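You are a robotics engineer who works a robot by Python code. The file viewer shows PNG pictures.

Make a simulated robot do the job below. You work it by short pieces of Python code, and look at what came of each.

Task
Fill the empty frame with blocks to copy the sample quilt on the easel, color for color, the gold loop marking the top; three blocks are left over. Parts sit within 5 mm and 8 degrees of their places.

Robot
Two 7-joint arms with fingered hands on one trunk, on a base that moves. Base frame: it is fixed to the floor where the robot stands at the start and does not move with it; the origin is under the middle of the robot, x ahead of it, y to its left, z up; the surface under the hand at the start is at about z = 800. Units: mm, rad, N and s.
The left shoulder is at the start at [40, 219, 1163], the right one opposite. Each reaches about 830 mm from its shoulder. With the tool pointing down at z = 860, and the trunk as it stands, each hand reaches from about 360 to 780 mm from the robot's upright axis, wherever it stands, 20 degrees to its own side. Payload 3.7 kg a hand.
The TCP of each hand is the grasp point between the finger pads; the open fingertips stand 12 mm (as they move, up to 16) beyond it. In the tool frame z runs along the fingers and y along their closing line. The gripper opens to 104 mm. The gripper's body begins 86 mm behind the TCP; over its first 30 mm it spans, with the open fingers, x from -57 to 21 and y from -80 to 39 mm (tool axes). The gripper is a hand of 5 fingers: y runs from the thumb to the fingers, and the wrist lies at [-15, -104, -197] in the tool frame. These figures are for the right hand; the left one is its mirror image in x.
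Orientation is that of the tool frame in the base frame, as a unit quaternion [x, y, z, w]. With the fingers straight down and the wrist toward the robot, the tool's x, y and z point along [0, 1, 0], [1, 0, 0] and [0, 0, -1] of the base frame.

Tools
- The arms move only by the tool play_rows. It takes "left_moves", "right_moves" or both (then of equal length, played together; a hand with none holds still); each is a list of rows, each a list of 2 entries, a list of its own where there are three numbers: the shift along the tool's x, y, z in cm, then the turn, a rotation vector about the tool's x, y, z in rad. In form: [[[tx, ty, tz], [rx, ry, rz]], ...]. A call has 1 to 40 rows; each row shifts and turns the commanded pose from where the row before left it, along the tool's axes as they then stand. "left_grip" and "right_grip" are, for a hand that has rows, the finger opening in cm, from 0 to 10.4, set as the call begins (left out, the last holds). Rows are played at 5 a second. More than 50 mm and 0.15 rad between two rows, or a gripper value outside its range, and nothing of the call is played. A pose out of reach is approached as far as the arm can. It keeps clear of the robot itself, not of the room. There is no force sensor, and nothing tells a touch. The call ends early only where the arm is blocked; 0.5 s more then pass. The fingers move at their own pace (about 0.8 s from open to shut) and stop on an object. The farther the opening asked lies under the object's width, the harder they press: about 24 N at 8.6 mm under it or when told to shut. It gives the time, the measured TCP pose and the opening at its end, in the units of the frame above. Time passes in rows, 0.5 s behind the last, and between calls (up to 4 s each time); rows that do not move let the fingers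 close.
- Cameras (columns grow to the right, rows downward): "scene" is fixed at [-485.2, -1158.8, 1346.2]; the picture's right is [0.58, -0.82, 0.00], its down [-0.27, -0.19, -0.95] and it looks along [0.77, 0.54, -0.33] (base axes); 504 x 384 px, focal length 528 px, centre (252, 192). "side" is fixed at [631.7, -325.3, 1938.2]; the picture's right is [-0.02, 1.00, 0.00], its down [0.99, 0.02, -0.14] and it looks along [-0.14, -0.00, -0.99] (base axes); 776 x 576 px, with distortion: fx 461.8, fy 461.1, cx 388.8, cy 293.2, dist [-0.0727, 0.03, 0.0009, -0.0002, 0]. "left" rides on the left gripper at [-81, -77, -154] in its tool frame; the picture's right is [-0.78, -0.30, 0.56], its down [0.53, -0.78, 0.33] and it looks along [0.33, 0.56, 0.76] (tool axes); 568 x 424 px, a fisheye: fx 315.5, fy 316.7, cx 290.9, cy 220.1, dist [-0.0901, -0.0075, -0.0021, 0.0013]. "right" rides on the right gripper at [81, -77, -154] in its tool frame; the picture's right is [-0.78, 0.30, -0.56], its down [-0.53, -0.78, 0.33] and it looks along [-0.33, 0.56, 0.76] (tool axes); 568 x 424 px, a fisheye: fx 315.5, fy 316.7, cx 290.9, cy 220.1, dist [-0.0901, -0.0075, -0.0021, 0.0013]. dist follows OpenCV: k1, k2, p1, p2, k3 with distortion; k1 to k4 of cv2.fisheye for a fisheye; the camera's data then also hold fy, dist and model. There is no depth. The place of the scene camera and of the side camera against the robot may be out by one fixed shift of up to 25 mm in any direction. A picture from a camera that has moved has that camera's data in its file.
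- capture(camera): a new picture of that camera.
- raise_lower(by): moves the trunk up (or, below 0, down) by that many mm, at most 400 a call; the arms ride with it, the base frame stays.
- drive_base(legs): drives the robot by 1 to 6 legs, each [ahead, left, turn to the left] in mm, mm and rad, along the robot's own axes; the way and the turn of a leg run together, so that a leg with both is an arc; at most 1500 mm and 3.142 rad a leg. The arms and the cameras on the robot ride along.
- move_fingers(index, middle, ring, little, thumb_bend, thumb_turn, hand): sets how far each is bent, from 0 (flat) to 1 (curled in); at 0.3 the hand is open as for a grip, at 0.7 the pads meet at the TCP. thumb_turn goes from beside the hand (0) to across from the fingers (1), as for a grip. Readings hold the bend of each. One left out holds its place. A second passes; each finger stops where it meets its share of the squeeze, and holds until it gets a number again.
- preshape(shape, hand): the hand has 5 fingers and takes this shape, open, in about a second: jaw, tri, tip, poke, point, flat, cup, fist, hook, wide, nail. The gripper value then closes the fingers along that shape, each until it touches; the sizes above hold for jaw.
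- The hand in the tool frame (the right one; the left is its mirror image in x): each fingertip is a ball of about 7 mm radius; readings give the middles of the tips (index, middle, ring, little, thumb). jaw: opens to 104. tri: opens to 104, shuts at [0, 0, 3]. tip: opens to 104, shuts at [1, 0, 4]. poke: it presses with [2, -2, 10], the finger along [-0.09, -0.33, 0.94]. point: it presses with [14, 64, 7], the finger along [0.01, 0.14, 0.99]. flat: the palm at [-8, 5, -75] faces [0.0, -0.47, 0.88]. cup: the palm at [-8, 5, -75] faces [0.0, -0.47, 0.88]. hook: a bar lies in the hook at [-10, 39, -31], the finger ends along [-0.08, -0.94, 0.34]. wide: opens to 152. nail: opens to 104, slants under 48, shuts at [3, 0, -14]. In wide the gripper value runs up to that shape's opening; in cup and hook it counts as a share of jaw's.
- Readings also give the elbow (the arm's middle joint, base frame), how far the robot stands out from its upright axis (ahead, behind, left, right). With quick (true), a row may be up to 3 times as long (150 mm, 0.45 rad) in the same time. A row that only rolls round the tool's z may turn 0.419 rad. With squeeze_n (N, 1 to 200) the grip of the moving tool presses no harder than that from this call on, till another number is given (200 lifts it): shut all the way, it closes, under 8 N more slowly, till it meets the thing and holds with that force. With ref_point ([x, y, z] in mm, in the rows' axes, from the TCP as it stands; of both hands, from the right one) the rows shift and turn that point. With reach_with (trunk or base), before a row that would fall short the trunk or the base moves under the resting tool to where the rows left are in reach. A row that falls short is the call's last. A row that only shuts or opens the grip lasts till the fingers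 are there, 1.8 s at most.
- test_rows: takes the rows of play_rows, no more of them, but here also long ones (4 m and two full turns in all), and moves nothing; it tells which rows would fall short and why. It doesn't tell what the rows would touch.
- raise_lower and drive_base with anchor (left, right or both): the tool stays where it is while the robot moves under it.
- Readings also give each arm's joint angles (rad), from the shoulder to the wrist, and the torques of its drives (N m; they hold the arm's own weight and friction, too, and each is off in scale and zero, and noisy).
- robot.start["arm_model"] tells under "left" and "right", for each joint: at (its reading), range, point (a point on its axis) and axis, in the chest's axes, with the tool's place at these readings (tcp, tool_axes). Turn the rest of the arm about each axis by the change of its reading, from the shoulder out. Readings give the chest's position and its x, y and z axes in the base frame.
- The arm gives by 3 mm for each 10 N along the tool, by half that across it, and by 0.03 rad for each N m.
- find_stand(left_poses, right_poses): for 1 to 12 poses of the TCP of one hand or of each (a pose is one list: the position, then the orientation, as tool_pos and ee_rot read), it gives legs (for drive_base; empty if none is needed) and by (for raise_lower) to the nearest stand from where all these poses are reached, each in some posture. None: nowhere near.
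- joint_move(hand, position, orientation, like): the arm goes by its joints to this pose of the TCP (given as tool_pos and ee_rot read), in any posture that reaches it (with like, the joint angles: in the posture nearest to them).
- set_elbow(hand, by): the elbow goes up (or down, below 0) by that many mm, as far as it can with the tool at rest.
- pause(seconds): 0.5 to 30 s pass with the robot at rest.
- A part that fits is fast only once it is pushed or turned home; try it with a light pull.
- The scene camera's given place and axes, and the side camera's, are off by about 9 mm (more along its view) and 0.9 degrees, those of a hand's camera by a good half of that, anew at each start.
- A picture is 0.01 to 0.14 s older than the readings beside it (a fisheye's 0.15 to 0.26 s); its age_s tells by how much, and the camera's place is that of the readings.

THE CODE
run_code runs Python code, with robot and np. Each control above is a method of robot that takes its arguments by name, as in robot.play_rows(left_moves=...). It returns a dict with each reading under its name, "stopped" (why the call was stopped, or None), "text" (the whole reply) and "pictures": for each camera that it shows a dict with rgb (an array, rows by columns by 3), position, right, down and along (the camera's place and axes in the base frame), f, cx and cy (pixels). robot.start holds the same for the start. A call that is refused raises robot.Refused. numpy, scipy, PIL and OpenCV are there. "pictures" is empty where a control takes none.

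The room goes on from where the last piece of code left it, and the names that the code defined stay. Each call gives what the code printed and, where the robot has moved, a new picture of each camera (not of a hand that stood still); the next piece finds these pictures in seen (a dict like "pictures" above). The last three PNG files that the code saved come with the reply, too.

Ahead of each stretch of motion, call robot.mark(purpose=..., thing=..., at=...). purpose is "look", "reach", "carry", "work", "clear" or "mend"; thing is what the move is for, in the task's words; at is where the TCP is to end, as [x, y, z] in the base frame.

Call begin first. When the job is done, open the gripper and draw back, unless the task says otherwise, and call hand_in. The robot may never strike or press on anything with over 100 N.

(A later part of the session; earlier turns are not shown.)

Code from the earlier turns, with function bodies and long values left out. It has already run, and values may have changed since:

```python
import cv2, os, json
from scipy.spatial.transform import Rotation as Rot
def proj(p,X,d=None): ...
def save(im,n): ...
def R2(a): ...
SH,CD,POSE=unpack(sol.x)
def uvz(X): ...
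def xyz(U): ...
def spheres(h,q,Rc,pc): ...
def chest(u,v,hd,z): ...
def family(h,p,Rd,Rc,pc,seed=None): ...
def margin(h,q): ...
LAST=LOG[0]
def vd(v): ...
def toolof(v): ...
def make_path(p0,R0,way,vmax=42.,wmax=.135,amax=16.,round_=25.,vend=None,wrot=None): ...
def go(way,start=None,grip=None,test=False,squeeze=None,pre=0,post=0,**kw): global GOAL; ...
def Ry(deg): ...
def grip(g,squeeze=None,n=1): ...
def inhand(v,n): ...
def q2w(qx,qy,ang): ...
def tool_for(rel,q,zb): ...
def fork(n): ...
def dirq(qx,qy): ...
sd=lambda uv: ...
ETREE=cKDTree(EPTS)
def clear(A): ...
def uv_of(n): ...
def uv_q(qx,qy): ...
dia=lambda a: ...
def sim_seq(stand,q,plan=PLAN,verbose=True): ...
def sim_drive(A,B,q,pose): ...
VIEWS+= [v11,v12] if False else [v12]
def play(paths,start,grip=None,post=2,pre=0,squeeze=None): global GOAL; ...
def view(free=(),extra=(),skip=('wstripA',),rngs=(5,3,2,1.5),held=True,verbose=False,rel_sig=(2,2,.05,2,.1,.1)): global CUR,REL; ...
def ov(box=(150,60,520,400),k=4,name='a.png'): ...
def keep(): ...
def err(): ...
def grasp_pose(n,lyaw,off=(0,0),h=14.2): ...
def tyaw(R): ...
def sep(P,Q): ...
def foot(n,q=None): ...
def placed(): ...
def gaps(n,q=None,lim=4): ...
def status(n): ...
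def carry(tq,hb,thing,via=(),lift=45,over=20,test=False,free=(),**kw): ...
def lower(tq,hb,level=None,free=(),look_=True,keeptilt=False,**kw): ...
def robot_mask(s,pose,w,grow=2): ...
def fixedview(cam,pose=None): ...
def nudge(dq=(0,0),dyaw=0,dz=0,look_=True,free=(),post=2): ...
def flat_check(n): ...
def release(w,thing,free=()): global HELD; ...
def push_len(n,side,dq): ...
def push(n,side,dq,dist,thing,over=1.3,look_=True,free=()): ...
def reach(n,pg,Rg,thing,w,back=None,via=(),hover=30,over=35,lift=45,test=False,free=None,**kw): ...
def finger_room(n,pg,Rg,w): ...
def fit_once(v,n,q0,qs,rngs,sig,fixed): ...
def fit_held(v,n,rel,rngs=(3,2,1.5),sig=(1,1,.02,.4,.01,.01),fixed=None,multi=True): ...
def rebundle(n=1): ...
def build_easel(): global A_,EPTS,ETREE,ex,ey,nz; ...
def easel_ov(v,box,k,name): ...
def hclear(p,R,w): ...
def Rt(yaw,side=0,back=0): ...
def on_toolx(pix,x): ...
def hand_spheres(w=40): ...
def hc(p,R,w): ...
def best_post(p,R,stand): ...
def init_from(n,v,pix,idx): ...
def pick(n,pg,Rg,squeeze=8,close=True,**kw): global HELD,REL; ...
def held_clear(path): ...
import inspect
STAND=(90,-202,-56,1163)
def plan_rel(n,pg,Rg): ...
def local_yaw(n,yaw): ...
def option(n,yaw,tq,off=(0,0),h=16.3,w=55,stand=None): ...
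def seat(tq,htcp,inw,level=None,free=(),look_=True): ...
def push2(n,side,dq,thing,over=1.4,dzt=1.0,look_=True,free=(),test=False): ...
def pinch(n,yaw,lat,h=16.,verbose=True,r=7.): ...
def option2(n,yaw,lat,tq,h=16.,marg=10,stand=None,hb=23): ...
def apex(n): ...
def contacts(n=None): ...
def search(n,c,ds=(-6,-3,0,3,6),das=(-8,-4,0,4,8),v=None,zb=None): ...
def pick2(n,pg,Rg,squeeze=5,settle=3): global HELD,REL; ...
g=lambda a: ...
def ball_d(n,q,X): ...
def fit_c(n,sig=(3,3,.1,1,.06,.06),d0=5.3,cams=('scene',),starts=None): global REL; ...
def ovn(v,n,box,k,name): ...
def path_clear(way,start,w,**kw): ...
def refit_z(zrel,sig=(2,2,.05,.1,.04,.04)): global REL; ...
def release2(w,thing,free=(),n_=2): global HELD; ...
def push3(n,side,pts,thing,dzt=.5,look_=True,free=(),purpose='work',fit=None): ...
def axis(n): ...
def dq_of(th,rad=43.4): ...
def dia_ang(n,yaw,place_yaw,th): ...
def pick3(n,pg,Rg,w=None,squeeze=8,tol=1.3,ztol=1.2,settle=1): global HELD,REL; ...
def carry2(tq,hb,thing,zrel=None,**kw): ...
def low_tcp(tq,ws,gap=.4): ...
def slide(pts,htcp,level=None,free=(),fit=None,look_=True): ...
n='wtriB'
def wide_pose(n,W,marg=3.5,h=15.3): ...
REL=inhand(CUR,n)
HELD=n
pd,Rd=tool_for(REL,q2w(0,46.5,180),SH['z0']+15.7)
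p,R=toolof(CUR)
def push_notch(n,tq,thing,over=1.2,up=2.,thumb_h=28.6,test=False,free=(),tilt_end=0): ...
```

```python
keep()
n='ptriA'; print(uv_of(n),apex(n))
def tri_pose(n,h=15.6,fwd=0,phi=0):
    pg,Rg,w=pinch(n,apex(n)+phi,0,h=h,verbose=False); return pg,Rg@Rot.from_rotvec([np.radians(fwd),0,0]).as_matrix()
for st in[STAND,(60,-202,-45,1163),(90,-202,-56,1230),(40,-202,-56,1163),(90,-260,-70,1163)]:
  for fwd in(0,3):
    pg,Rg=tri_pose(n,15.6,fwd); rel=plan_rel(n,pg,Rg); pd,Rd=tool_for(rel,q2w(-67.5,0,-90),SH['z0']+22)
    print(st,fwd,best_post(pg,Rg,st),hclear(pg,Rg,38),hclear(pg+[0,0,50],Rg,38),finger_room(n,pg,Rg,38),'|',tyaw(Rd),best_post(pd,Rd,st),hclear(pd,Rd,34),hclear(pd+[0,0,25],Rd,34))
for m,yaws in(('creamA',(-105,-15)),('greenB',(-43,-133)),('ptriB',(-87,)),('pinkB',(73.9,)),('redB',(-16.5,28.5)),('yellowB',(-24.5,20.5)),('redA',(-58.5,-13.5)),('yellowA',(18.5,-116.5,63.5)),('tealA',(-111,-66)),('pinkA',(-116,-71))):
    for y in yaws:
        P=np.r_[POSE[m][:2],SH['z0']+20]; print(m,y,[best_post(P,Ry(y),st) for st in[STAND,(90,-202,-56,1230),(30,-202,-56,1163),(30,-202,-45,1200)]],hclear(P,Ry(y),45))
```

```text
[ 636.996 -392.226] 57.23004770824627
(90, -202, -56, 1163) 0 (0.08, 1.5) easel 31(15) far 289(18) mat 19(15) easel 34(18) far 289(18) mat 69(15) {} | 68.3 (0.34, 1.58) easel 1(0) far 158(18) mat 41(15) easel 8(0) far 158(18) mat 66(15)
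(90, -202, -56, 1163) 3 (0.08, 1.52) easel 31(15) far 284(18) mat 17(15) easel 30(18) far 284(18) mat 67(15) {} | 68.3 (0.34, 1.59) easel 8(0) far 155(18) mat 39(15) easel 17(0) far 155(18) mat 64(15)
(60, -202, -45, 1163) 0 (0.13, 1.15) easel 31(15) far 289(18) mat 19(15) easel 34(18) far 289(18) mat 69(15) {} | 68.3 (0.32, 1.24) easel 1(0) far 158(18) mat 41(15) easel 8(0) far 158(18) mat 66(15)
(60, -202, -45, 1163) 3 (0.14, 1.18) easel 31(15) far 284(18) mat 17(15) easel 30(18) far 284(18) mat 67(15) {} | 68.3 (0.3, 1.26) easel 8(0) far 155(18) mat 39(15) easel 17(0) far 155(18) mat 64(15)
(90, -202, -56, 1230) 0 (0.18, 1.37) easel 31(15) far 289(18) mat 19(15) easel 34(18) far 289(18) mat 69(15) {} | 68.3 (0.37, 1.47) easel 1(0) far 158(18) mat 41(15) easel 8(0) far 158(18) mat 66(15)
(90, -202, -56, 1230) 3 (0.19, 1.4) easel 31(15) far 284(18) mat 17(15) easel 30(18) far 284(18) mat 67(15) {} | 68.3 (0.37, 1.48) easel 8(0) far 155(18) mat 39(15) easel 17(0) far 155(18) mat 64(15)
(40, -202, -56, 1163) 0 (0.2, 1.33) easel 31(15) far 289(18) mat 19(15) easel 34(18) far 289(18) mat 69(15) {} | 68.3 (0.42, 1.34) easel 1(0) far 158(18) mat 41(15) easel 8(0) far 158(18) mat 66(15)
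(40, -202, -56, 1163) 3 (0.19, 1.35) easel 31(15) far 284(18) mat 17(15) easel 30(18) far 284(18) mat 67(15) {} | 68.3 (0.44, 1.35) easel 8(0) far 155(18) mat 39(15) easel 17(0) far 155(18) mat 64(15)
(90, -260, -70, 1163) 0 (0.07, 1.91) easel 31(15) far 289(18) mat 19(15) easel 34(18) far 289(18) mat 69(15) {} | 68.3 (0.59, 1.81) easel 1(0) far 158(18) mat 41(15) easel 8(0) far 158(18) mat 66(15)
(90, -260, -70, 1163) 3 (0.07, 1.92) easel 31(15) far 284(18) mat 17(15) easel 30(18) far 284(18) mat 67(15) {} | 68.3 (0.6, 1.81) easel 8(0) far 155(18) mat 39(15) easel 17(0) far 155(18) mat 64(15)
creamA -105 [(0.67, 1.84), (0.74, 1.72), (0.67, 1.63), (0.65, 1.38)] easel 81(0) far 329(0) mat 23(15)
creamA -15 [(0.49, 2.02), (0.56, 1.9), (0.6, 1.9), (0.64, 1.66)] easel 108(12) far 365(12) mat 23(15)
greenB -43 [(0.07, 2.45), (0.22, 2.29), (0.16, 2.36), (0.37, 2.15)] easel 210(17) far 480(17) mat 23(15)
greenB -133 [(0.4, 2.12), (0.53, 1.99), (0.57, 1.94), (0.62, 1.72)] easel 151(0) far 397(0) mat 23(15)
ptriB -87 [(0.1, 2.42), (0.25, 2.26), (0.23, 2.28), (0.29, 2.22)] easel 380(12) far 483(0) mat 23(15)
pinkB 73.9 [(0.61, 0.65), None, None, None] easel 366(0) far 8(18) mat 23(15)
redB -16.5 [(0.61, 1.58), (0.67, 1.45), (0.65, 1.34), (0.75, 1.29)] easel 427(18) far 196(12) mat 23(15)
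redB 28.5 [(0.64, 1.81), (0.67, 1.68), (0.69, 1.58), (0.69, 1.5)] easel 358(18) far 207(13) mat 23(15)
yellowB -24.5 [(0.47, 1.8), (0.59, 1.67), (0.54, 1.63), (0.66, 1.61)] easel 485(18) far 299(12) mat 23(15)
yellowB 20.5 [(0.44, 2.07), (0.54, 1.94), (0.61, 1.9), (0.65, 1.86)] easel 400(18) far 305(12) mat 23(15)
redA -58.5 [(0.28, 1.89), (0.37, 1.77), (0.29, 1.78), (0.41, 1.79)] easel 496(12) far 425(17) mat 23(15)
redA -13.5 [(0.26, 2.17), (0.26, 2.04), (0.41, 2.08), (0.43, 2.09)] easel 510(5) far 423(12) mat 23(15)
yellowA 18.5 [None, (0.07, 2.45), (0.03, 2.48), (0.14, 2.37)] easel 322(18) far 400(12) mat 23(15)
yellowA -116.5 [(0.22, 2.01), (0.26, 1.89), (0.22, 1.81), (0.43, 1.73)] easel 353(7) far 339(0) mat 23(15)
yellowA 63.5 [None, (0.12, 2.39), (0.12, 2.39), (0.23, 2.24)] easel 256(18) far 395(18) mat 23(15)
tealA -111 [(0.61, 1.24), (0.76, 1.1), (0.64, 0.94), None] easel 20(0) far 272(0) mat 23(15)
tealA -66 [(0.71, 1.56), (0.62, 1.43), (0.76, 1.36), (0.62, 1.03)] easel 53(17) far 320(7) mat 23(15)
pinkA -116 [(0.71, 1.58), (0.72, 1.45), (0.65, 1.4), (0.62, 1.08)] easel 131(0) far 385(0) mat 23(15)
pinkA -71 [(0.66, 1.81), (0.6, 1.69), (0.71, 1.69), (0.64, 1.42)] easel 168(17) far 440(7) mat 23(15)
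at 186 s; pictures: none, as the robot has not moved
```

```python
def tri_pose(n,h=15.6,fwd=0,side=0,phi=0):
    pg,Rg,w=pinch(n,apex(n)+phi,0,h=h,verbose=False); return pg,Rg@Rot.from_rotvec([np.radians(fwd),0,0]).as_matrix()@Rot.from_rotvec([0,np.radians(side),0]).as_matrix()
def best_q(p,R,stand):
    Rc,pc=chest(*stand); F=family('left',p,R,Rc,pc)
    if not F: return None
    b=max(F,key=lambda q:min(margin('left',q),.6)+min(min(clear(spheres('left',q,Rc,pc))[k] for k in('left','table')),40)/100); return round(float(margin('left',b)),2),b.round(2).tolist(),{k:int(x) for k,x in clear(spheres('left',b,Rc,pc)).items()}
for fwd,side,phi in[(0,0,0),(3,0,0),(3,-5,0),(3,5,0),(3,-5,-8)]:
    pg,Rg=tri_pose(n,15.6,fwd,side,phi); rel=plan_rel(n,pg,Rg); pd,Rd=tool_for(rel,q2w(-67.5,0,-90),SH['z0']+22)
    print(fwd,side,phi,best_q(pg,Rg,STAND),hclear(pg,Rg,38),'\n      place',best_q(pd,Rd,STAND),hclear(pd,Rd,34))
```

```text
0 0 0 (0.08, [0.65, -0.32, 0.49, 1.5, -1.25, -1.82, 1.29], {'far': 288, 'left': 367, 'easel': 31, 'table': 33}) easel 31(15) far 289(18) mat 19(15) 
      place (0.34, [0.76, -0.06, 0.9, 1.58, -1.25, -1.66, 1.0], {'far': 158, 'left': 367, 'easel': 1, 'table': 41}) easel 1(0) far 158(18) mat 41(15)
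3 0 0 (0.08, [0.66, -0.32, 0.52, 1.52, -1.21, -1.83, 1.27], {'far': 283, 'left': 367, 'easel': 31, 'table': 35}) easel 31(15) far 284(18) mat 17(15) 
      place (0.34, [0.79, -0.06, 0.94, 1.59, -1.23, -1.66, 0.96], {'far': 154, 'left': 367, 'easel': 8, 'table': 46}) easel 8(0) far 155(18) mat 39(15)
3 -5 0 (0.09, [0.59, -0.31, 0.45, 1.6, -1.15, -1.81, 1.32], {'far': 295, 'left': 367, 'easel': 32, 'table': 23}) easel 32(15) far 296(18) mat 18(15) 
      place (0.32, [1.78, -0.08, 2.22, 1.66, -2.46, -0.52, 1.29], {'far': 168, 'left': 367, 'easel': 21, 'table': 207}) easel 21(0) far 168(18) mat 40(15)
3 5 0 (0.1, [0.69, -0.27, 0.5, 1.44, -1.19, -1.9, 1.24], {'far': 272, 'left': 367, 'easel': 29, 'table': 37}) easel 30(15) far 273(18) mat 16(15) 
      place (0.35, [1.72, -0.05, 2.15, 1.5, -2.51, -0.77, 1.25], {'far': 142, 'left': 367, 'easel': -2, 'table': 204}) easel -2(0) far 142(18) mat 38(15)
3 -5 -8 (0.03, [0.58, -0.37, 0.51, 1.66, -1.17, -1.69, 1.16], {'far': 292, 'left': 367, 'easel': 26, 'table': 32}) easel 27(15) far 293(13) mat 18(15) 
      place (0.31, [1.82, -0.07, 2.26, 1.72, -2.4, -0.4, 1.09], {'far': 181, 'left': 367, 'easel': 24, 'table': 210}) easel 24(18) far 181(18) mat 40(15)
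at 186 s; pictures: none, as the robot has not moved
```

```python
for phi,lat in[(-124,7.8),(-120,6.2),(-127,9)]:
    pg,Rg,pd,Rd,w=option2(n,apex(n)+phi,lat,(-67.7,19,-90),h=15.6,marg=12)
print(hand_spheres(49)[[12,16,17,7]])
```

```text
ptriA yaw -66.8 lat 7.8 w 36.7 [('idx', 'y25.3 e2 ends 56/7 ang -56'), ('mid', 'y24.9 e0 ends 4/41 ang 79'), ('th', 'y-25.3 e1 ends 11/34 ang 11')]
    pick (0.65, 1.86) easel 2(17) far 267(7) mat 19(15) {} | place -55.7 (0.64, 1.79) easel 106(12) far 178(17) mat 42(15) easel 101(12) far 178(17) mat 92(15)
   ptriA yaw -62.8 lat 6.2 w 37.6 [('idx', 'y25.8 e2 ends 57/6 ang -60'), ('mid', 'y23.9 e0 ends 6/39 ang 75'), ('th', 'y-25.8 e1 ends 14/30 ang 15')]
    pick (0.63, 1.89) easel 3(17) far 269(7) mat 19(15) {} | place -51.7 (0.69, 1.82) easel 107(12) far 180(17) mat 42(15) easel 102(13) far 180(17) mat 92(15)
   ptriA yaw -69.8 lat 9 w 37.6 [('idx', 'y24.5 e2 ends 55/8 ang -53'), ('mid', 'y25.8 e0 ends 2/43 ang 82'), ('th', 'y-25.8 e1 ends 9/36 ang 8')]
    pick (0.67, 1.84) easel 0(17) far 266(7) mat 19(15) {} | place -58.7 (0.65, 1.76) easel 104(12) far 176(17) mat 42(15) easel 99(12) far 176(17) mat 92(15)
[[ 10.    52.75 -42.     8.5 ]
 [ 30.    28.   -42.     9.  ]
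 [ 46.    20.   -42.     9.  ]
 [ 46.    12.   -76.    13.  ]]
at 186 s; pictures: none, as the robot has not moved
```

```python
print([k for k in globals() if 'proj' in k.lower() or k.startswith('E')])
EP=ETREE.data; print(EP.shape); m=(np.abs(EP[:,1]+392)<15)&(EP[:,0]<735)&(EP[:,2]<SH['z0']+140); Q=EP[m]
for z in range(0,140,20):
    k=np.abs(Q[:,2]-SH['z0']-z)<4
    if k.any(): print(z,Q[k][:,0].min().round(1),np.unique(Q[k][:,1].round()))
for side in(0,-4,-7,-10):
  for fwd in(0,-4):
    pg,Rg,w=pinch(n,apex(n)-124,7.8,verbose=False); Rg=Rg@Rot.from_rotvec([np.radians(fwd),0,0]).as_matrix()@Rot.from_rotvec([0,np.radians(side),0]).as_matrix(); print(side,fwd,hclear(pg,Rg,48),uvz(pg+Rg@[46,20,-42]).round())
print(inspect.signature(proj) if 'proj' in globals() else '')
```

```text
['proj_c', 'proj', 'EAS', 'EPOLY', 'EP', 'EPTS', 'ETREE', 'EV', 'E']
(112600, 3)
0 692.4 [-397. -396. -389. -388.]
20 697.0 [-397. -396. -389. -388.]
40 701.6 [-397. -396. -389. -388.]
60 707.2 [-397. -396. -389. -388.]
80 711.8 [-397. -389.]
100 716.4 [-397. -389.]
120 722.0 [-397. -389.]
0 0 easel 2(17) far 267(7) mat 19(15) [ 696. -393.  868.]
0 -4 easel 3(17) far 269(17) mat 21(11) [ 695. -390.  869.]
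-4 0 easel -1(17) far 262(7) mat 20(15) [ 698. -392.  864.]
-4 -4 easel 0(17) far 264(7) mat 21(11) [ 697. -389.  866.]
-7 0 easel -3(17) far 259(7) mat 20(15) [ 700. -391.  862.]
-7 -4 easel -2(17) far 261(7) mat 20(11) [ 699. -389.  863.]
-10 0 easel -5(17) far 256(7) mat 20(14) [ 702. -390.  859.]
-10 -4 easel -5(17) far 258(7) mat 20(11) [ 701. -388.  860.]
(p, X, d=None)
at 186 s; pictures: none, as the robot has not moved
```

```python
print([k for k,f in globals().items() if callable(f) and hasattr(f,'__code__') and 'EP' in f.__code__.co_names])
pts=np.array([[692.4+.247*z,v_,SH['z0']+z] for z in range(0,140,6) for v_ in(-397,-388.5)]); Xw=np.array([xyz(p_) for p_ in pts]); ims=[]
for v in VIEWS[::-1]:
    if v.get('model')!='fisheye' and v['rgb'].shape[1]!=568: continue
    u_=proj(v,Xw,vd(v)); u_=u_[0] if isinstance(u_,tuple) else u_
    c=u_[0]
    if 20<c[0]<560 and 25<c[1]<410 and np.linalg.norm(v['position']-Xw[0])<330 and (Xw[0]-v['position'])@v['along']>0:
        im=cv2.resize(g(v['rgb']),None,fx=4,fy=4,interpolation=cv2.INTER_CUBIC); im=cv2.copyMakeBorder(im,300,300,300,300,cv2.BORDER_CONSTANT)
        for a in u_: cv2.circle(im,(int((a[0]+.5)*4+300),int((a[1]+.5)*4+300)),2,(0,255,255),-1)
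        x,y=int(c[0]*4+300),int(c[1]*4+300); ims.append(im[y-300:y+100,x-250:x+150])
print(len(ims)); ims=(ims+[ims[0]*0]*6)[:6]; save(np.vstack([np.hstack(ims[:3]),np.hstack(ims[3:])]),'a.png')
for side in(5,8):
  for fwd in(0,-3):
    pg,Rg,w=pinch(n,apex(n)-124,7.8,verbose=False); Rg=Rg@Rot.from_rotvec([np.radians(fwd),0,0]).as_matrix()@Rot.from_rotvec([0,np.radians(side),0]).as_matrix(); print(side,fwd,hclear(pg,Rg,48),hclear(pg+[0,0,30],Rg,48),uvz(pg+Rg@[46,20,-42]).round())
```

```text
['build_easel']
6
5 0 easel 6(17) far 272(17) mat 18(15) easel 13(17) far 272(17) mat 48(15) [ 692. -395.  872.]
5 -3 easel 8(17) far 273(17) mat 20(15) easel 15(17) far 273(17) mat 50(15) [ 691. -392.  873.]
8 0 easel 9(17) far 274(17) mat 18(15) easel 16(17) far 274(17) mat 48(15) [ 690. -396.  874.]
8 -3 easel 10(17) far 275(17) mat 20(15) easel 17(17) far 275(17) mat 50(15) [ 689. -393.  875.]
at 186 s; pictures: a.png
```

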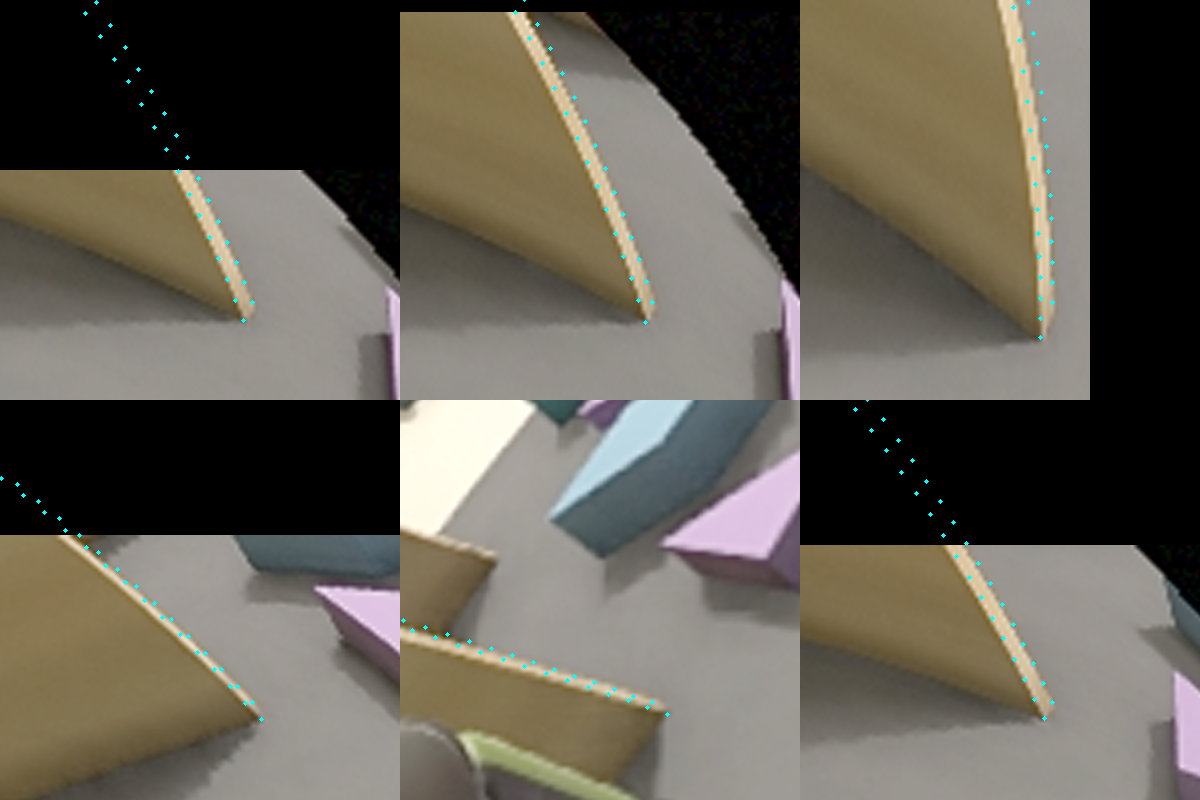

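```python
def g_pose(n,phi,lat,h=15.4,side=0,fwd=0):
    pg,Rg,w=pinch(n,apex(n)+phi,lat,h=h); R1=Rg@Rot.from_rotvec([np.radians(fwd),0,0]).as_matrix()@Rot.from_rotvec([0,np.radians(side),0]).as_matrix()
    return pg+Rg@[0,0,3.5]-R1@[0,0,3.5],R1
pg,Rg=g_pose(n,-124,7.7,15.5,side=6)
via=[(xyz([628,-300,SH['z0']+80]),Ry(-55))]
p,R=toolof(CUR); print(path_clear([(p+[0,0,40],R)]+via+[(pg+[0,0,55],Rg),(pg+[0,0,27],Rg)],(p,R),49,round_=30))
reach(n,pg,Rg,'purple triangle',4.8,back=(0,-2.5),via=via,hover=27,over=28,lift=40,test=True)
reach(n,pg,Rg,'purple triangle',4.8,back=(0,-2.5),via=via,hover=27,over=28,lift=40)
print(hclear(*toolof(CUR),48))
ov((130,60,568,424),3)
```

```text
ptriA yaw -66.8 lat 7.7 w 36.7 [('idx', 'y25.2 e2 ends 56/8 ang -56'), ('mid', 'y25.4 e0 ends 4/41 ang 79'), ('th', 'y-25.4 e1 ends 11/33 ang 11')]
(14, 202, 11)
 to [ 645. -393.  825.] -66.8
13 rows every row is in reach (np.True_, 0.15, {'far': 202, 'left': 190, 'easel': 13, 'table': 212}, array([-1.  ,  2.05,  0.42,  1.94,  0.76, -0.5 ,  1.13]))
 to [ 645. -393.  825.] -66.8
t 189.9 stopped None | tcp [ 496.6 -568.9  851.8] uvz [ 644.7 -393.2  851.8] yaw -66.85 tilt [ 6.21 -0.38] w 47.7
  q [-0.98  2.06  0.38  1.94  0.74 -0.49  1.18] elbow [ 597.  -74. 1237.] base [  90. -202.] -56.0 chest z 1164.8 {'far': 272, 'left': 322, 'easel': 14, 'table': 214}
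  tips [[-9.5, 30.6, 3.6], [9.2, 31.4, 2.3], [25.0, -6.4, -56.8], [37.7, -8.5, -62.3], [0.3, -32.5, 3.6]] [0.52, 0.52, 0.95, 0.96, 0.52, 1.0]
   ptriA moved [-0.03  0.04] 0.0
 dv [ 1.6 -0.5  0.6] [ 1.2 -0.4  1.7] {'ptriA': (119, 0.08), 'frame': (37, 0.3)} n 822
 track err [-1.52 -0.48 -0.72] [ 4.1 -1.9 -0.5] tq [0.31, -0.24, 0.1]
easel 15(17) far 274(17) mat 43(15)
at 190 s; pictures: scene, left, side, a.png
```

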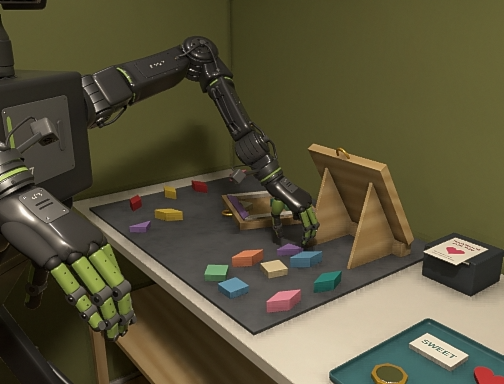

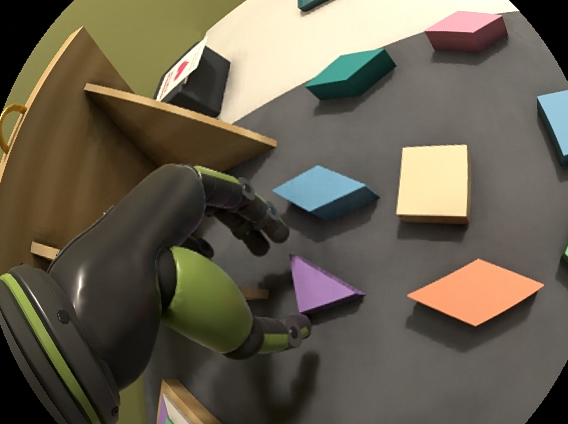

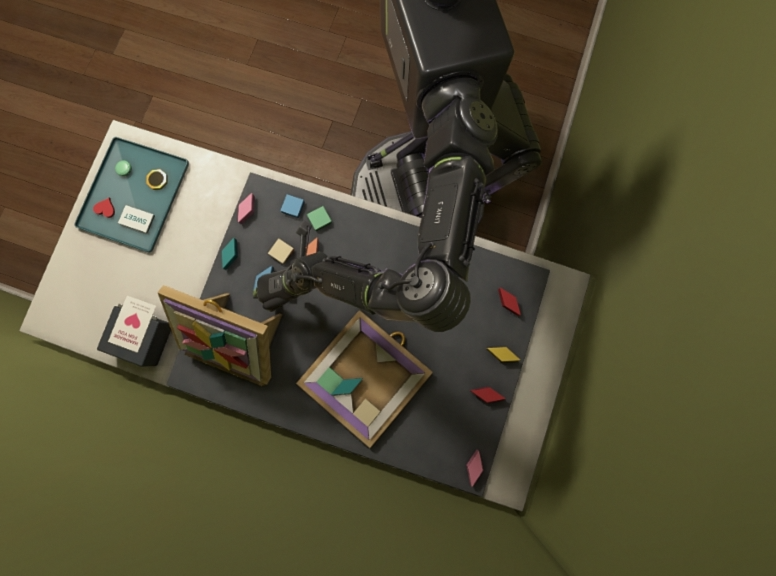

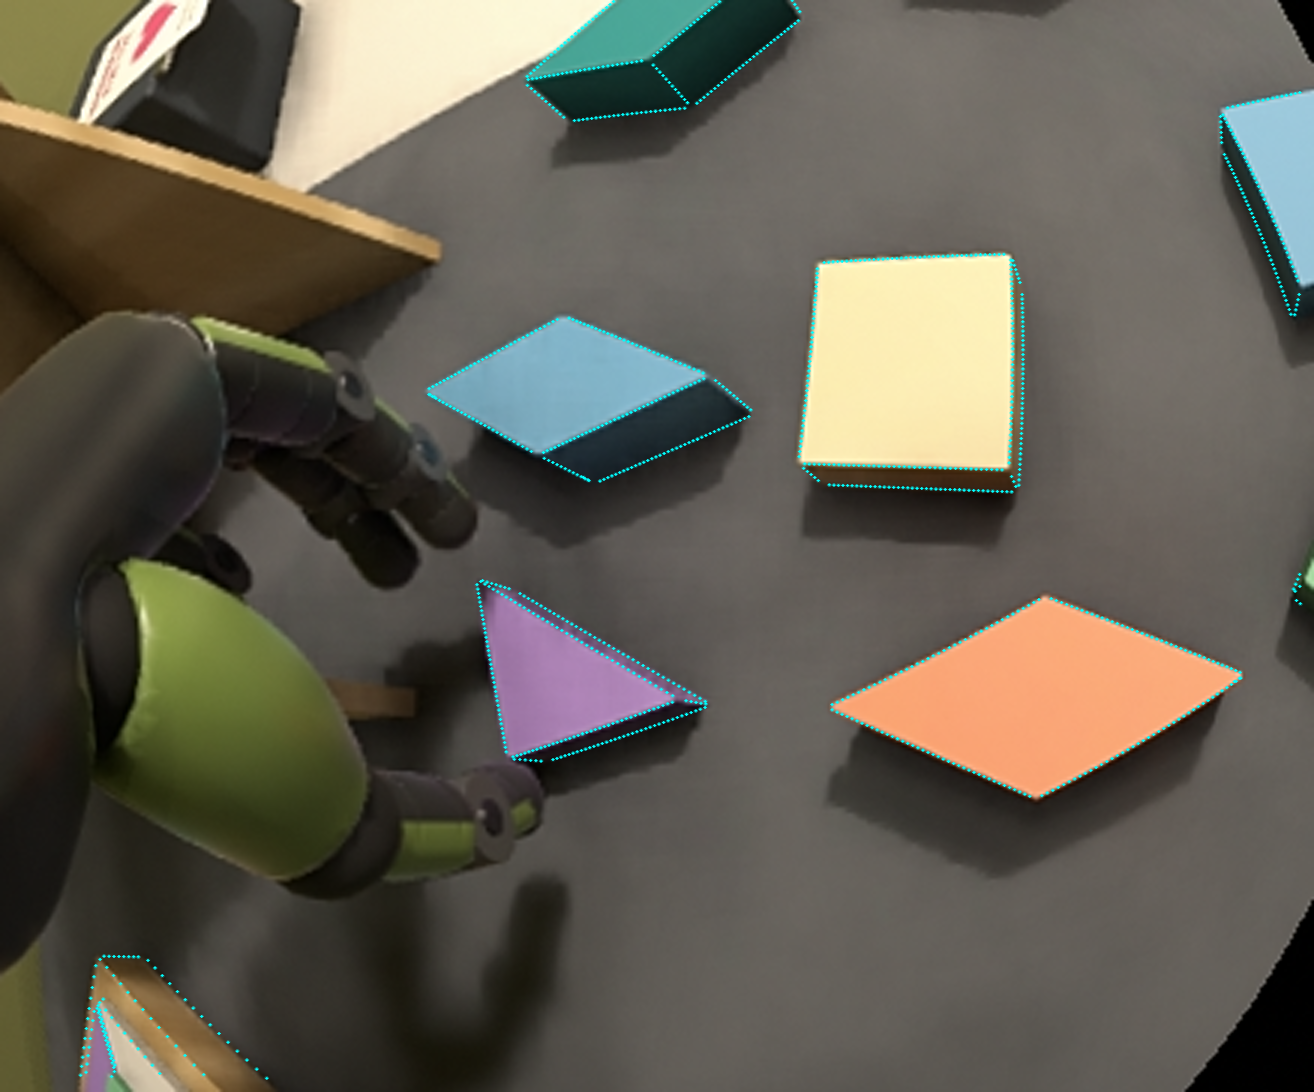

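```python
keep()
def pick4(n,pg,Rg,close_to,w=None,squeeze=7,tol=1.3,ztol=1.0,settle=1):
    global HELD,REL
    go([(pg,Rg)],start=toolof(CUR),amax=8,vend=5,post=2,grip=w); view(free=[n]); err()
    p,R=toolof(CUR); e=Rg.T@(p-pg); print(' off in tool axes',e.round(2))
    if abs(e[0])>tol or abs(e[2])>ztol:
        play(make_path(p,R,[(pg,Rg)],amax=3),(p,R),post=0); print(' corrected')
    grip(close_to,squeeze,n=settle); fork(n)
    view(skip=(n,)); search(n,POSE[n],ds=(-2,0,2),das=(-4,0,4)); view(free=[n]); err(); REL=inhand(CUR,n); HELD=n
    print(' width',LAST['left_width'],'tips',np.array(LAST['left_fingertips'])[[0,1,4]].tolist(),LAST['left_bend'],'rel',REL[1].round(2)); contacts()
pg,Rg=g_pose(n,-124,7.7,15.3,side=6)
pick4(n,pg,Rg,3.0)
print(tyaw(toolof(CUR)[1])-apex(n))
ov((200,170,400,380),5)
```

```text
ptriA yaw -66.8 lat 7.7 w 36.7 [('idx', 'y25.2 e2 ends 56/8 ang -56'), ('mid', 'y25.4 e0 ends 4/41 ang 79'), ('th', 'y-25.4 e1 ends 11/33 ang 11')]
   ptriA moved [0.06 0.02] 0.02
 dv [ 0.6 -0.1 -0.3] [0.1 0.4 2.2] {'ptriA': (125, 0.07), 'frame': (35, 0.33)} n 803
 track err [ 0.87 -0.14  0.23] [-0.1  4.2 -0.3] tq [0.82, -0.23, 0.03]
 off in tool axes [ 0.87  0.23 -0.14]
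 dv [-0.1 -0.5  0.5] [-0.   1.2  2.9] {'frame': (35, 0.25)} n 682
 search 0.51 [0.51, 0.51, 0.51, 0.51, 0.51]
   ptriA moved [-0.08  0.05] 0.17
 dv [-0.  -0.5  0.5] [-0.2  1.3  3. ] {'ptriA': (88, 0.23), 'frame': (35, 0.24)} n 770
 track err [0.24 0.07 0.54] [-0.4  4.6 -0.1] tq [0.15, -0.18, 0.13]
 width 31.9 tips [[-9.2, 23.1, 4.0], [9.2, 21.6, 2.9], [-0.1, -23.2, 2.8]] [0.58, 0.59, 0.99, 1.0, 0.58, 1.0] rel [-8.62 -2.31 15.03]
   ['idx e2 d5.6 ends 51/12 below top 4.6', 'mid e0 d5.3 ends 9/36 below top 1.6', 'th e1 d6.9 ends 11/34 below top 2.4']
-125.51663211050311
at 194 s; pictures: scene, left, side, a.png
```

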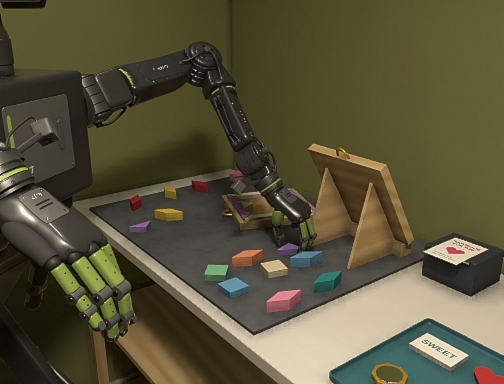

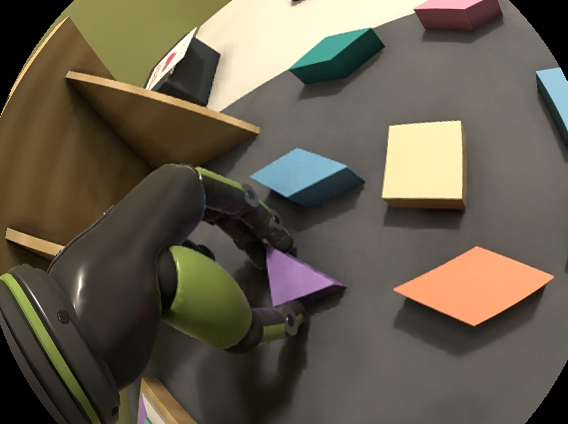

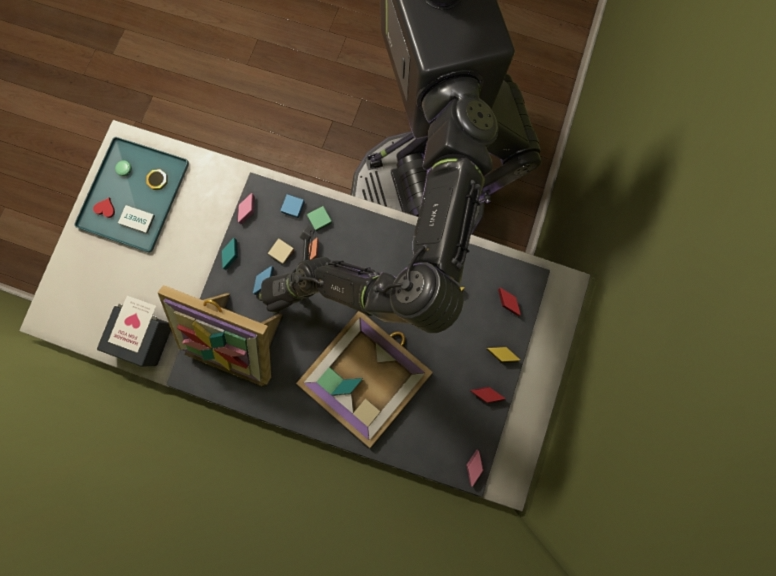

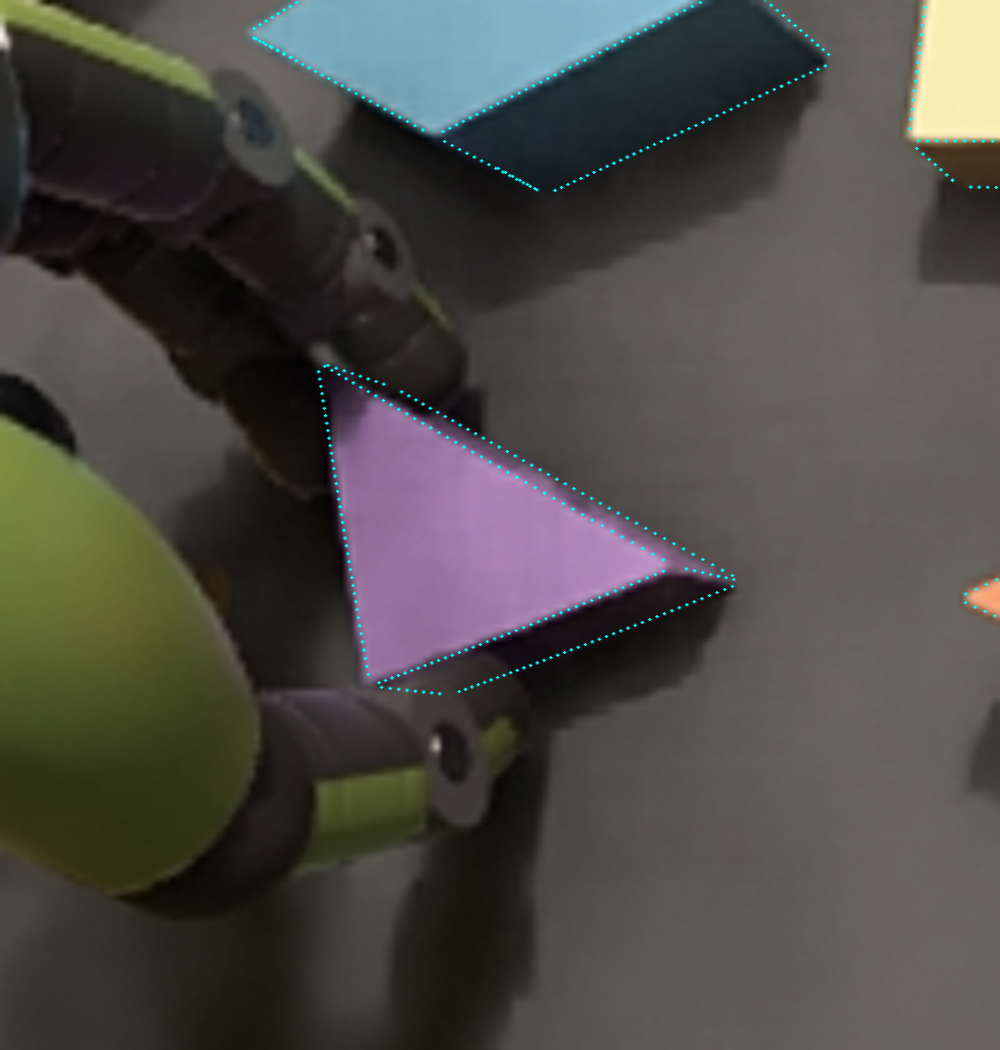

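```python
robot.mark(purpose='carry',thing='purple triangle',at=[*tool_for(REL,q2w(-67.7,19,-90),SH['z0']+24)[0].round()])
p,R=toolof(CUR); play(make_path(p,R,[(p+xyz([-3,0,10])-xyz([0,0,0]),R)],amax=6),(p,R),grip=2.65,pre=1,post=2)
view(rel_sig=(2,2,.08,.5,.1,.1)); err(); print(REL[1].round(2),LAST['left_width'],np.array(LAST['left_fingertips'])[[0,1,4]].tolist(),LAST['left_bend']); contacts(); status(n)
ov((200,170,400,380),5)
```

```text
dv [ 0.1 -1.2 -0.5] [ 0.3  0.6 -0.3] {'frame': (37, 0.33)} n 689
 held moved xyz [0.62 0.35 0.03] yaw,tilt deg [-0.56  1.81 -2.79] score [0.36, 0.36, 0.36, 0.36, 0.36, 0.36, 0.36] n 43 med 0.08 [] sd z,yaw 0.49 1.02
 track err [ 0.68  1.67 -0.07] [ 0.1 -0.6  0.3] tq [0.13, -0.16, 0.18]
[-7.96 -2.6  15.06] 28.8 [[-9.7, 21.9, 4.1], [9.0, 20.2, 3.7], [-1.3, -21.8, 2.7]] [0.58, 0.6, 1.0, 1.0, 0.59, 1.0]
   ['idx e2 d5.8 ends 50/13 below top 4.7', 'mid e0 d4.6 ends 10/35 below top 2.5', 'th e1 d4.9 ends 13/32 below top 2.5']
  ptriA quilt [-275.78   35.94 -100.15] bottom 9.96 tilt [ 3.32 -0.46] {'wL': -190.56}
at 195 s; pictures: scene, left, side, a.png
```

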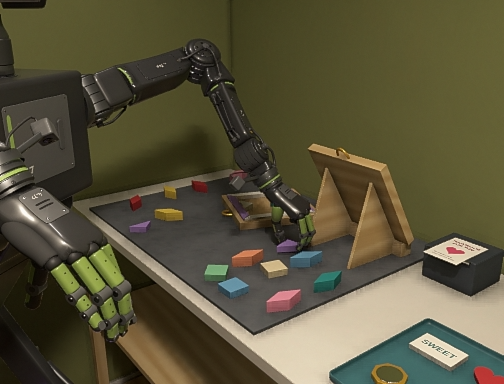

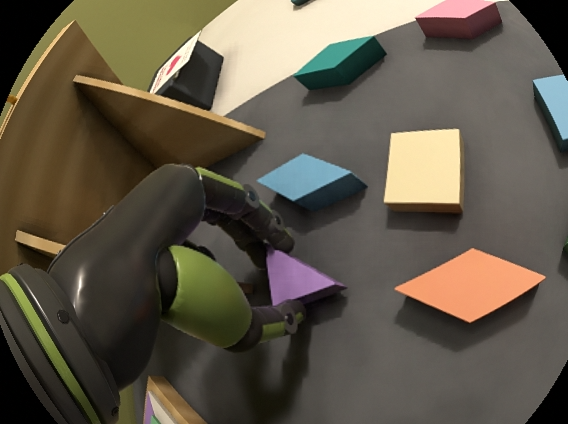

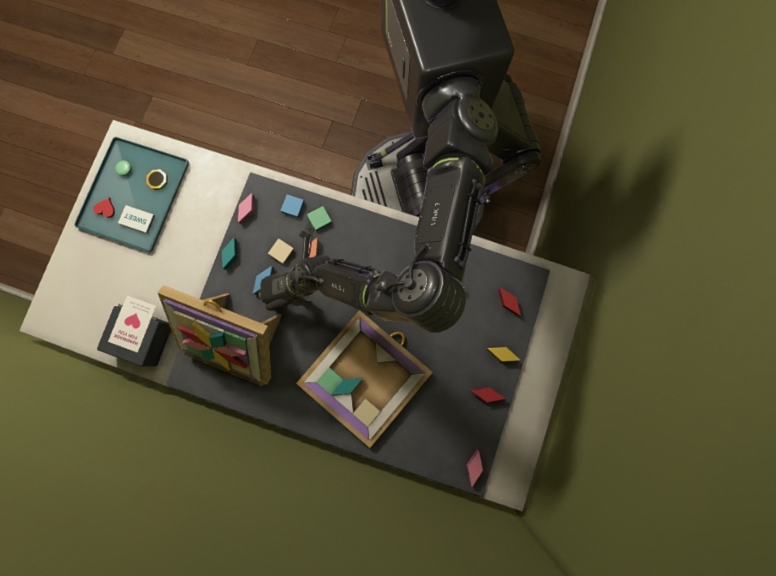

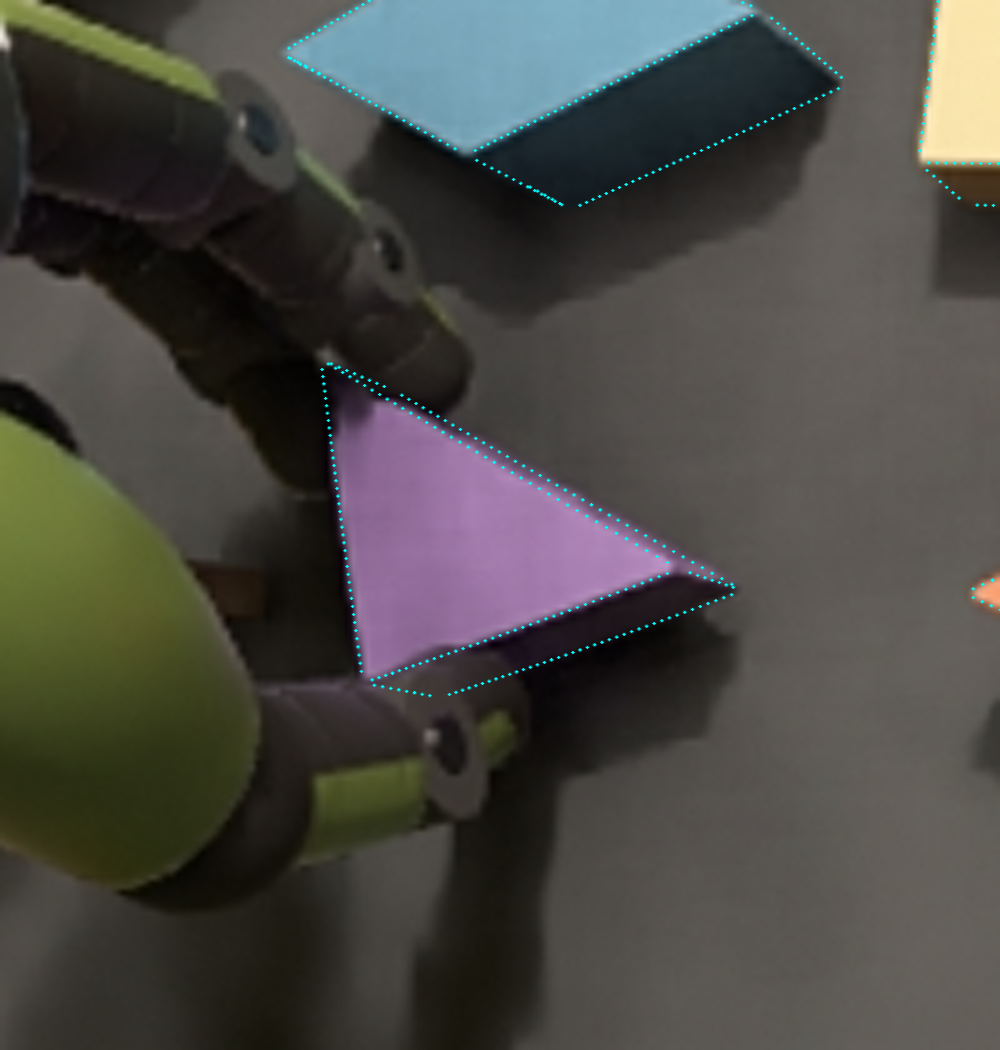

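```python
p,R=toolof(CUR); ph,Rh=tool_for(REL,q2w(-65,19,-90),SH['z0']+34)
via=[(xyz([645,-315,SH['z0']+72]),Rot.from_rotvec(Rot.from_matrix(Rh@R.T).as_rotvec()*.4).as_matrix()@R)]
carry2(q2w(-65,19,-90),34,'purple triangle',via=via,lift=30,over=16,test=True)
carry2(q2w(-65,19,-90),34,'purple triangle',via=via,lift=30,over=16)
print(np.array(LAST['left_fingertips'])[[0,1,4]].tolist())
ov((160,100,500,424),4)
```

```text
to [ 737. -199.  859.] -56.6 clear (14, 180, 9)
12 rows every row is in reach (np.True_, 0.13, {'far': 180, 'left': 216, 'easel': 13, 'table': 205}, array([-0.1 ,  1.98, -0.76,  1.83,  0.85, -0.01,  0.97]))
 to [ 737. -199.  859.] -56.6 clear (14, 180, 9)
t 198.6 stopped None | tcp [ 642.3 -412.4  859.8] uvz [ 736.6 -200.2  859.8] yaw -56.78 tilt [2.92 1.45] w 28.8
  q [-0.11  2.   -0.76  1.83  0.81  0.01  1.02] elbow [ 551.   32. 1283.] base [  90. -202.] -56.0 chest z 1163.6 {'far': 180, 'left': 218, 'easel': 109, 'table': 227}
  tips [[-9.7, 21.9, 4.1], [9.0, 20.2, 3.7], [24.0, -5.5, -64.4], [37.4, -5.4, -70.6], [-0.7, -20.8, 3.0]] [0.59, 0.6, 1.0, 1.0, 0.59, 1.0]
 dv [ 0.2  0.9 -0.5] [-0.   3.   0.4] {'pstripB': (35, 0.21)} n 583
 held moved xyz [-0.27 -0.21 -0.  ] yaw,tilt deg [ 1.18  0.13 -0.36] score [0.36, 0.36, 0.36, 0.36, 0.36, 0.36, 0.36] n 43 med 0.07 [] sd z,yaw 0.25 0.98
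 track err [-0.32 -0.33  0.19] [-1.2 -3.7 -3.3] tq [-0.79, 0.13, 0.3]
  ptriA quilt [-65.75  19.08 -89.01] bottom 34.16 tilt [ 0.4  -0.41] {'wstripB': 2.87}
   ['idx e2 d5.2 ends 50/13 below top 3.9', 'mid e0 d5.0 ends 10/34 below top 2.6', 'th e1 d4.6 ends 11/34 below top 3.6']
[[-9.7, 21.9, 4.1], [9.0, 20.2, 3.7], [-0.7, -20.8, 3.0]]
at 199 s; pictures: scene, left, side, a.png
```

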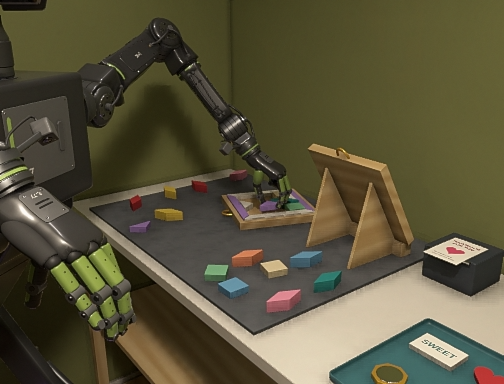

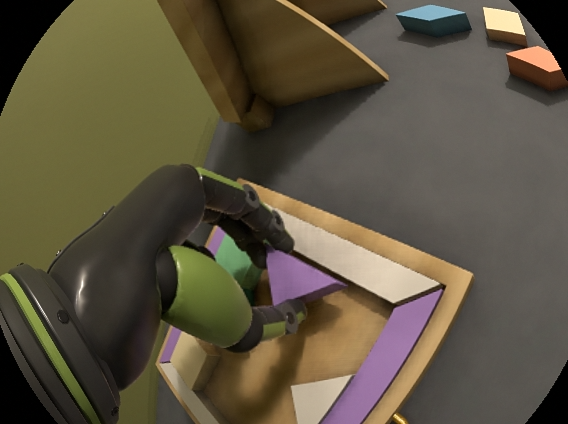

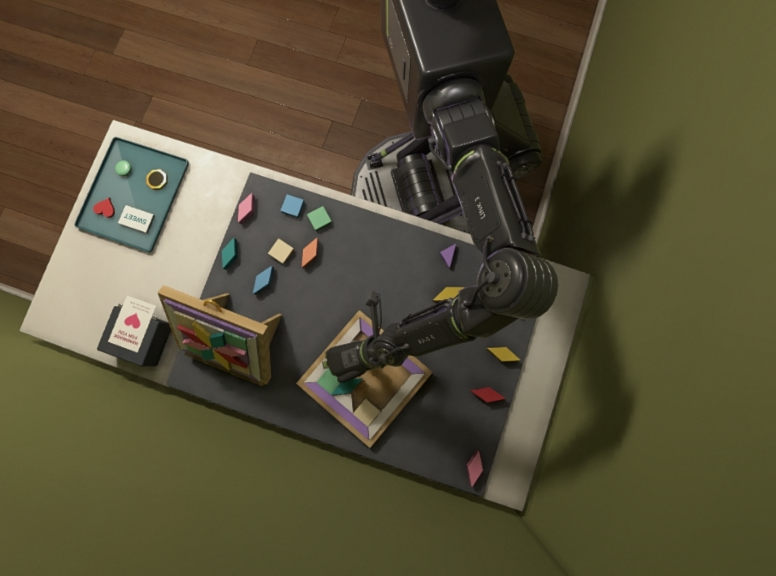

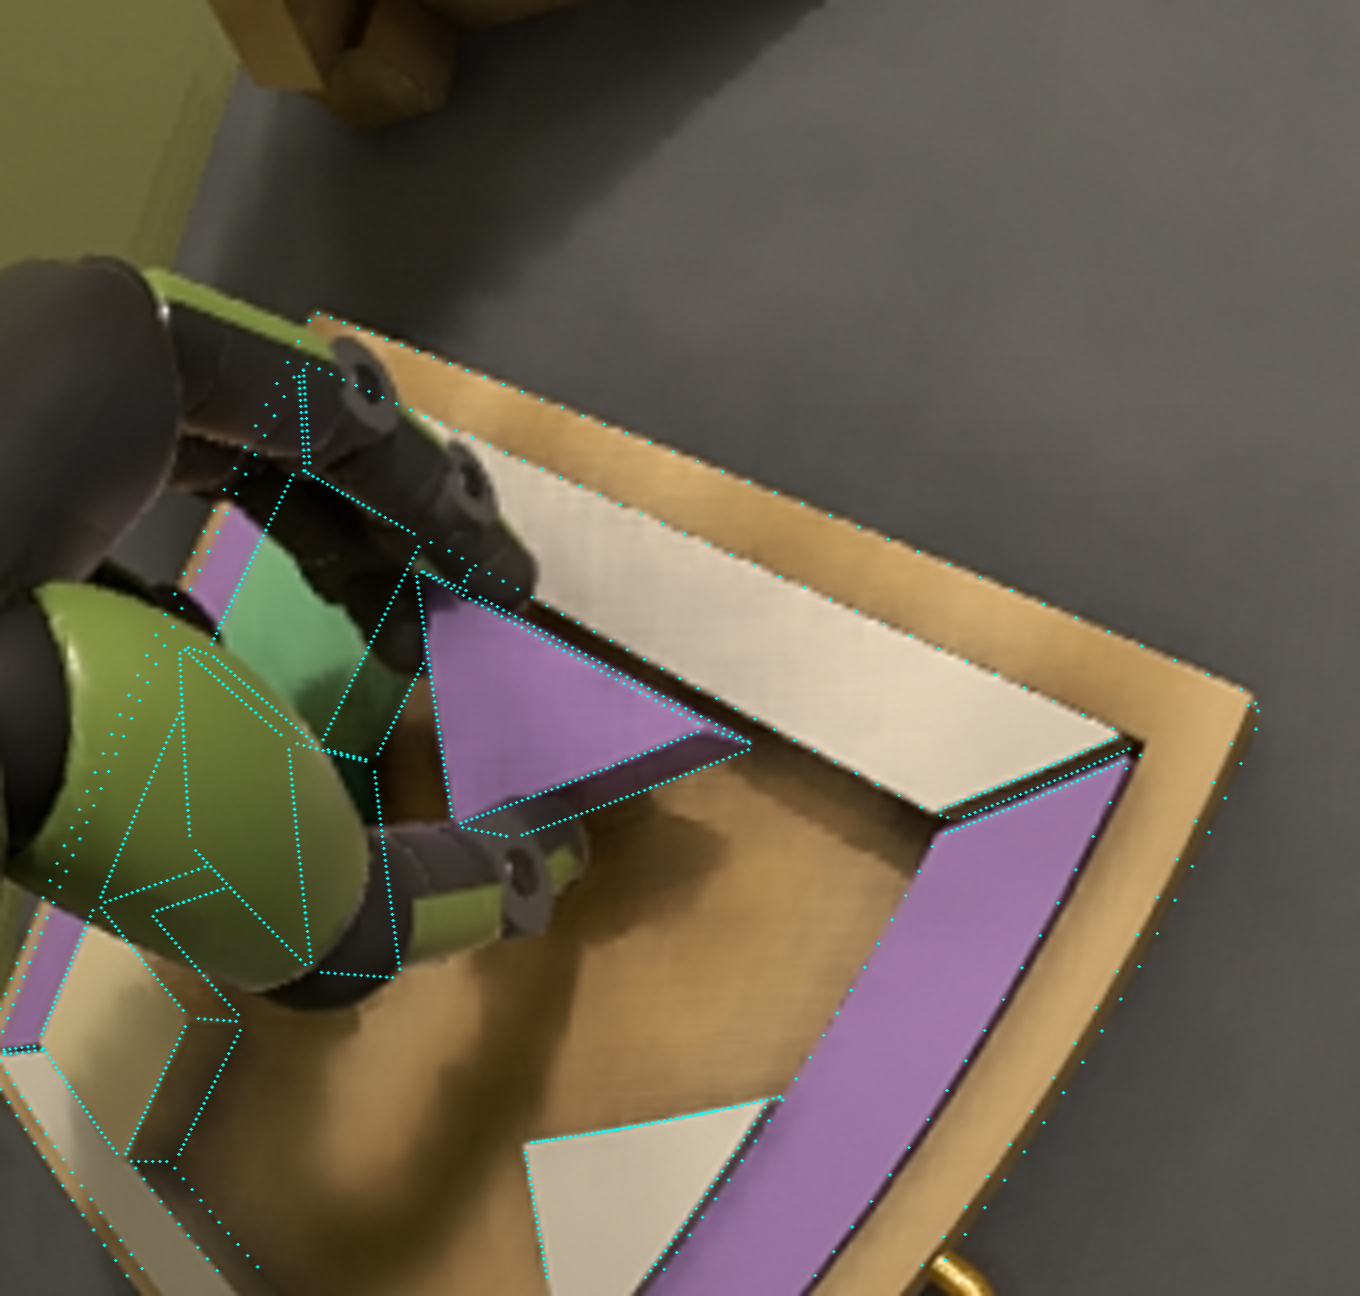

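```python
keep()
for y in(19,16,14,12): print(y); h=low_tcp((-67.2,y,-90),(28.8,41))
```

```text
19
  lowest tcp 38.7 drop 8.1 {'idxN/wstripB28.8': 0.3}
16
  lowest tcp 38.7 drop 8.1 {'idxN/wstripB28.8': 0.3}
14
  lowest tcp 38.7 drop 8.1 {'idxN/wstripB28.8': 0.3}
12
  lowest tcp 38.7 drop 8.1 {'idxN/wstripB28.8': 0.3}
at 199 s; pictures: none, as the robot has not moved
```

```python
pd,Rd=tool_for(REL,q2w(-67.2,12.5,-90),SH['z0']+23.4); print(finger_room(n,pd,Rd,41))
slide([(-67.0,12.5,-90)],38.9,level=46)
```

```text
{'idx/wstripB': 1.0, 'mid/wstripB': 5.1, 'idxN/wstripB': 0.6, 'midN/greenA': 3.6, 'midN/wstripB': 3.3}
 dv [ 0.7  0.  -0.3] [0.  2.3 2.2] {'pstripB': (53, 0.29), 'tealB': (10, 0.36), 'wtriB': (19, 0.22)} n 559
 held moved xyz [ 0.83 -0.03  0.08] yaw,tilt deg [ 3.15  0.55 -8.18] score [0.33, 0.33, 0.33, 0.33, 0.62, 0.33, 0.33] n 70 med 0.15 [] sd z,yaw 0.19 0.26
 track err [ 0.2  -0.57  0.1 ] [-2.6 -1.3 -0.6] tq [-1.36, 0.17, 0.26]
  ptriA quilt [-66.82  11.29 -86.89] bottom 23.62 tilt [ 5.18 -6.44] {'wstripB': 0.64}
  tcp height 39.0
at 200 s; pictures: scene, left, side
```

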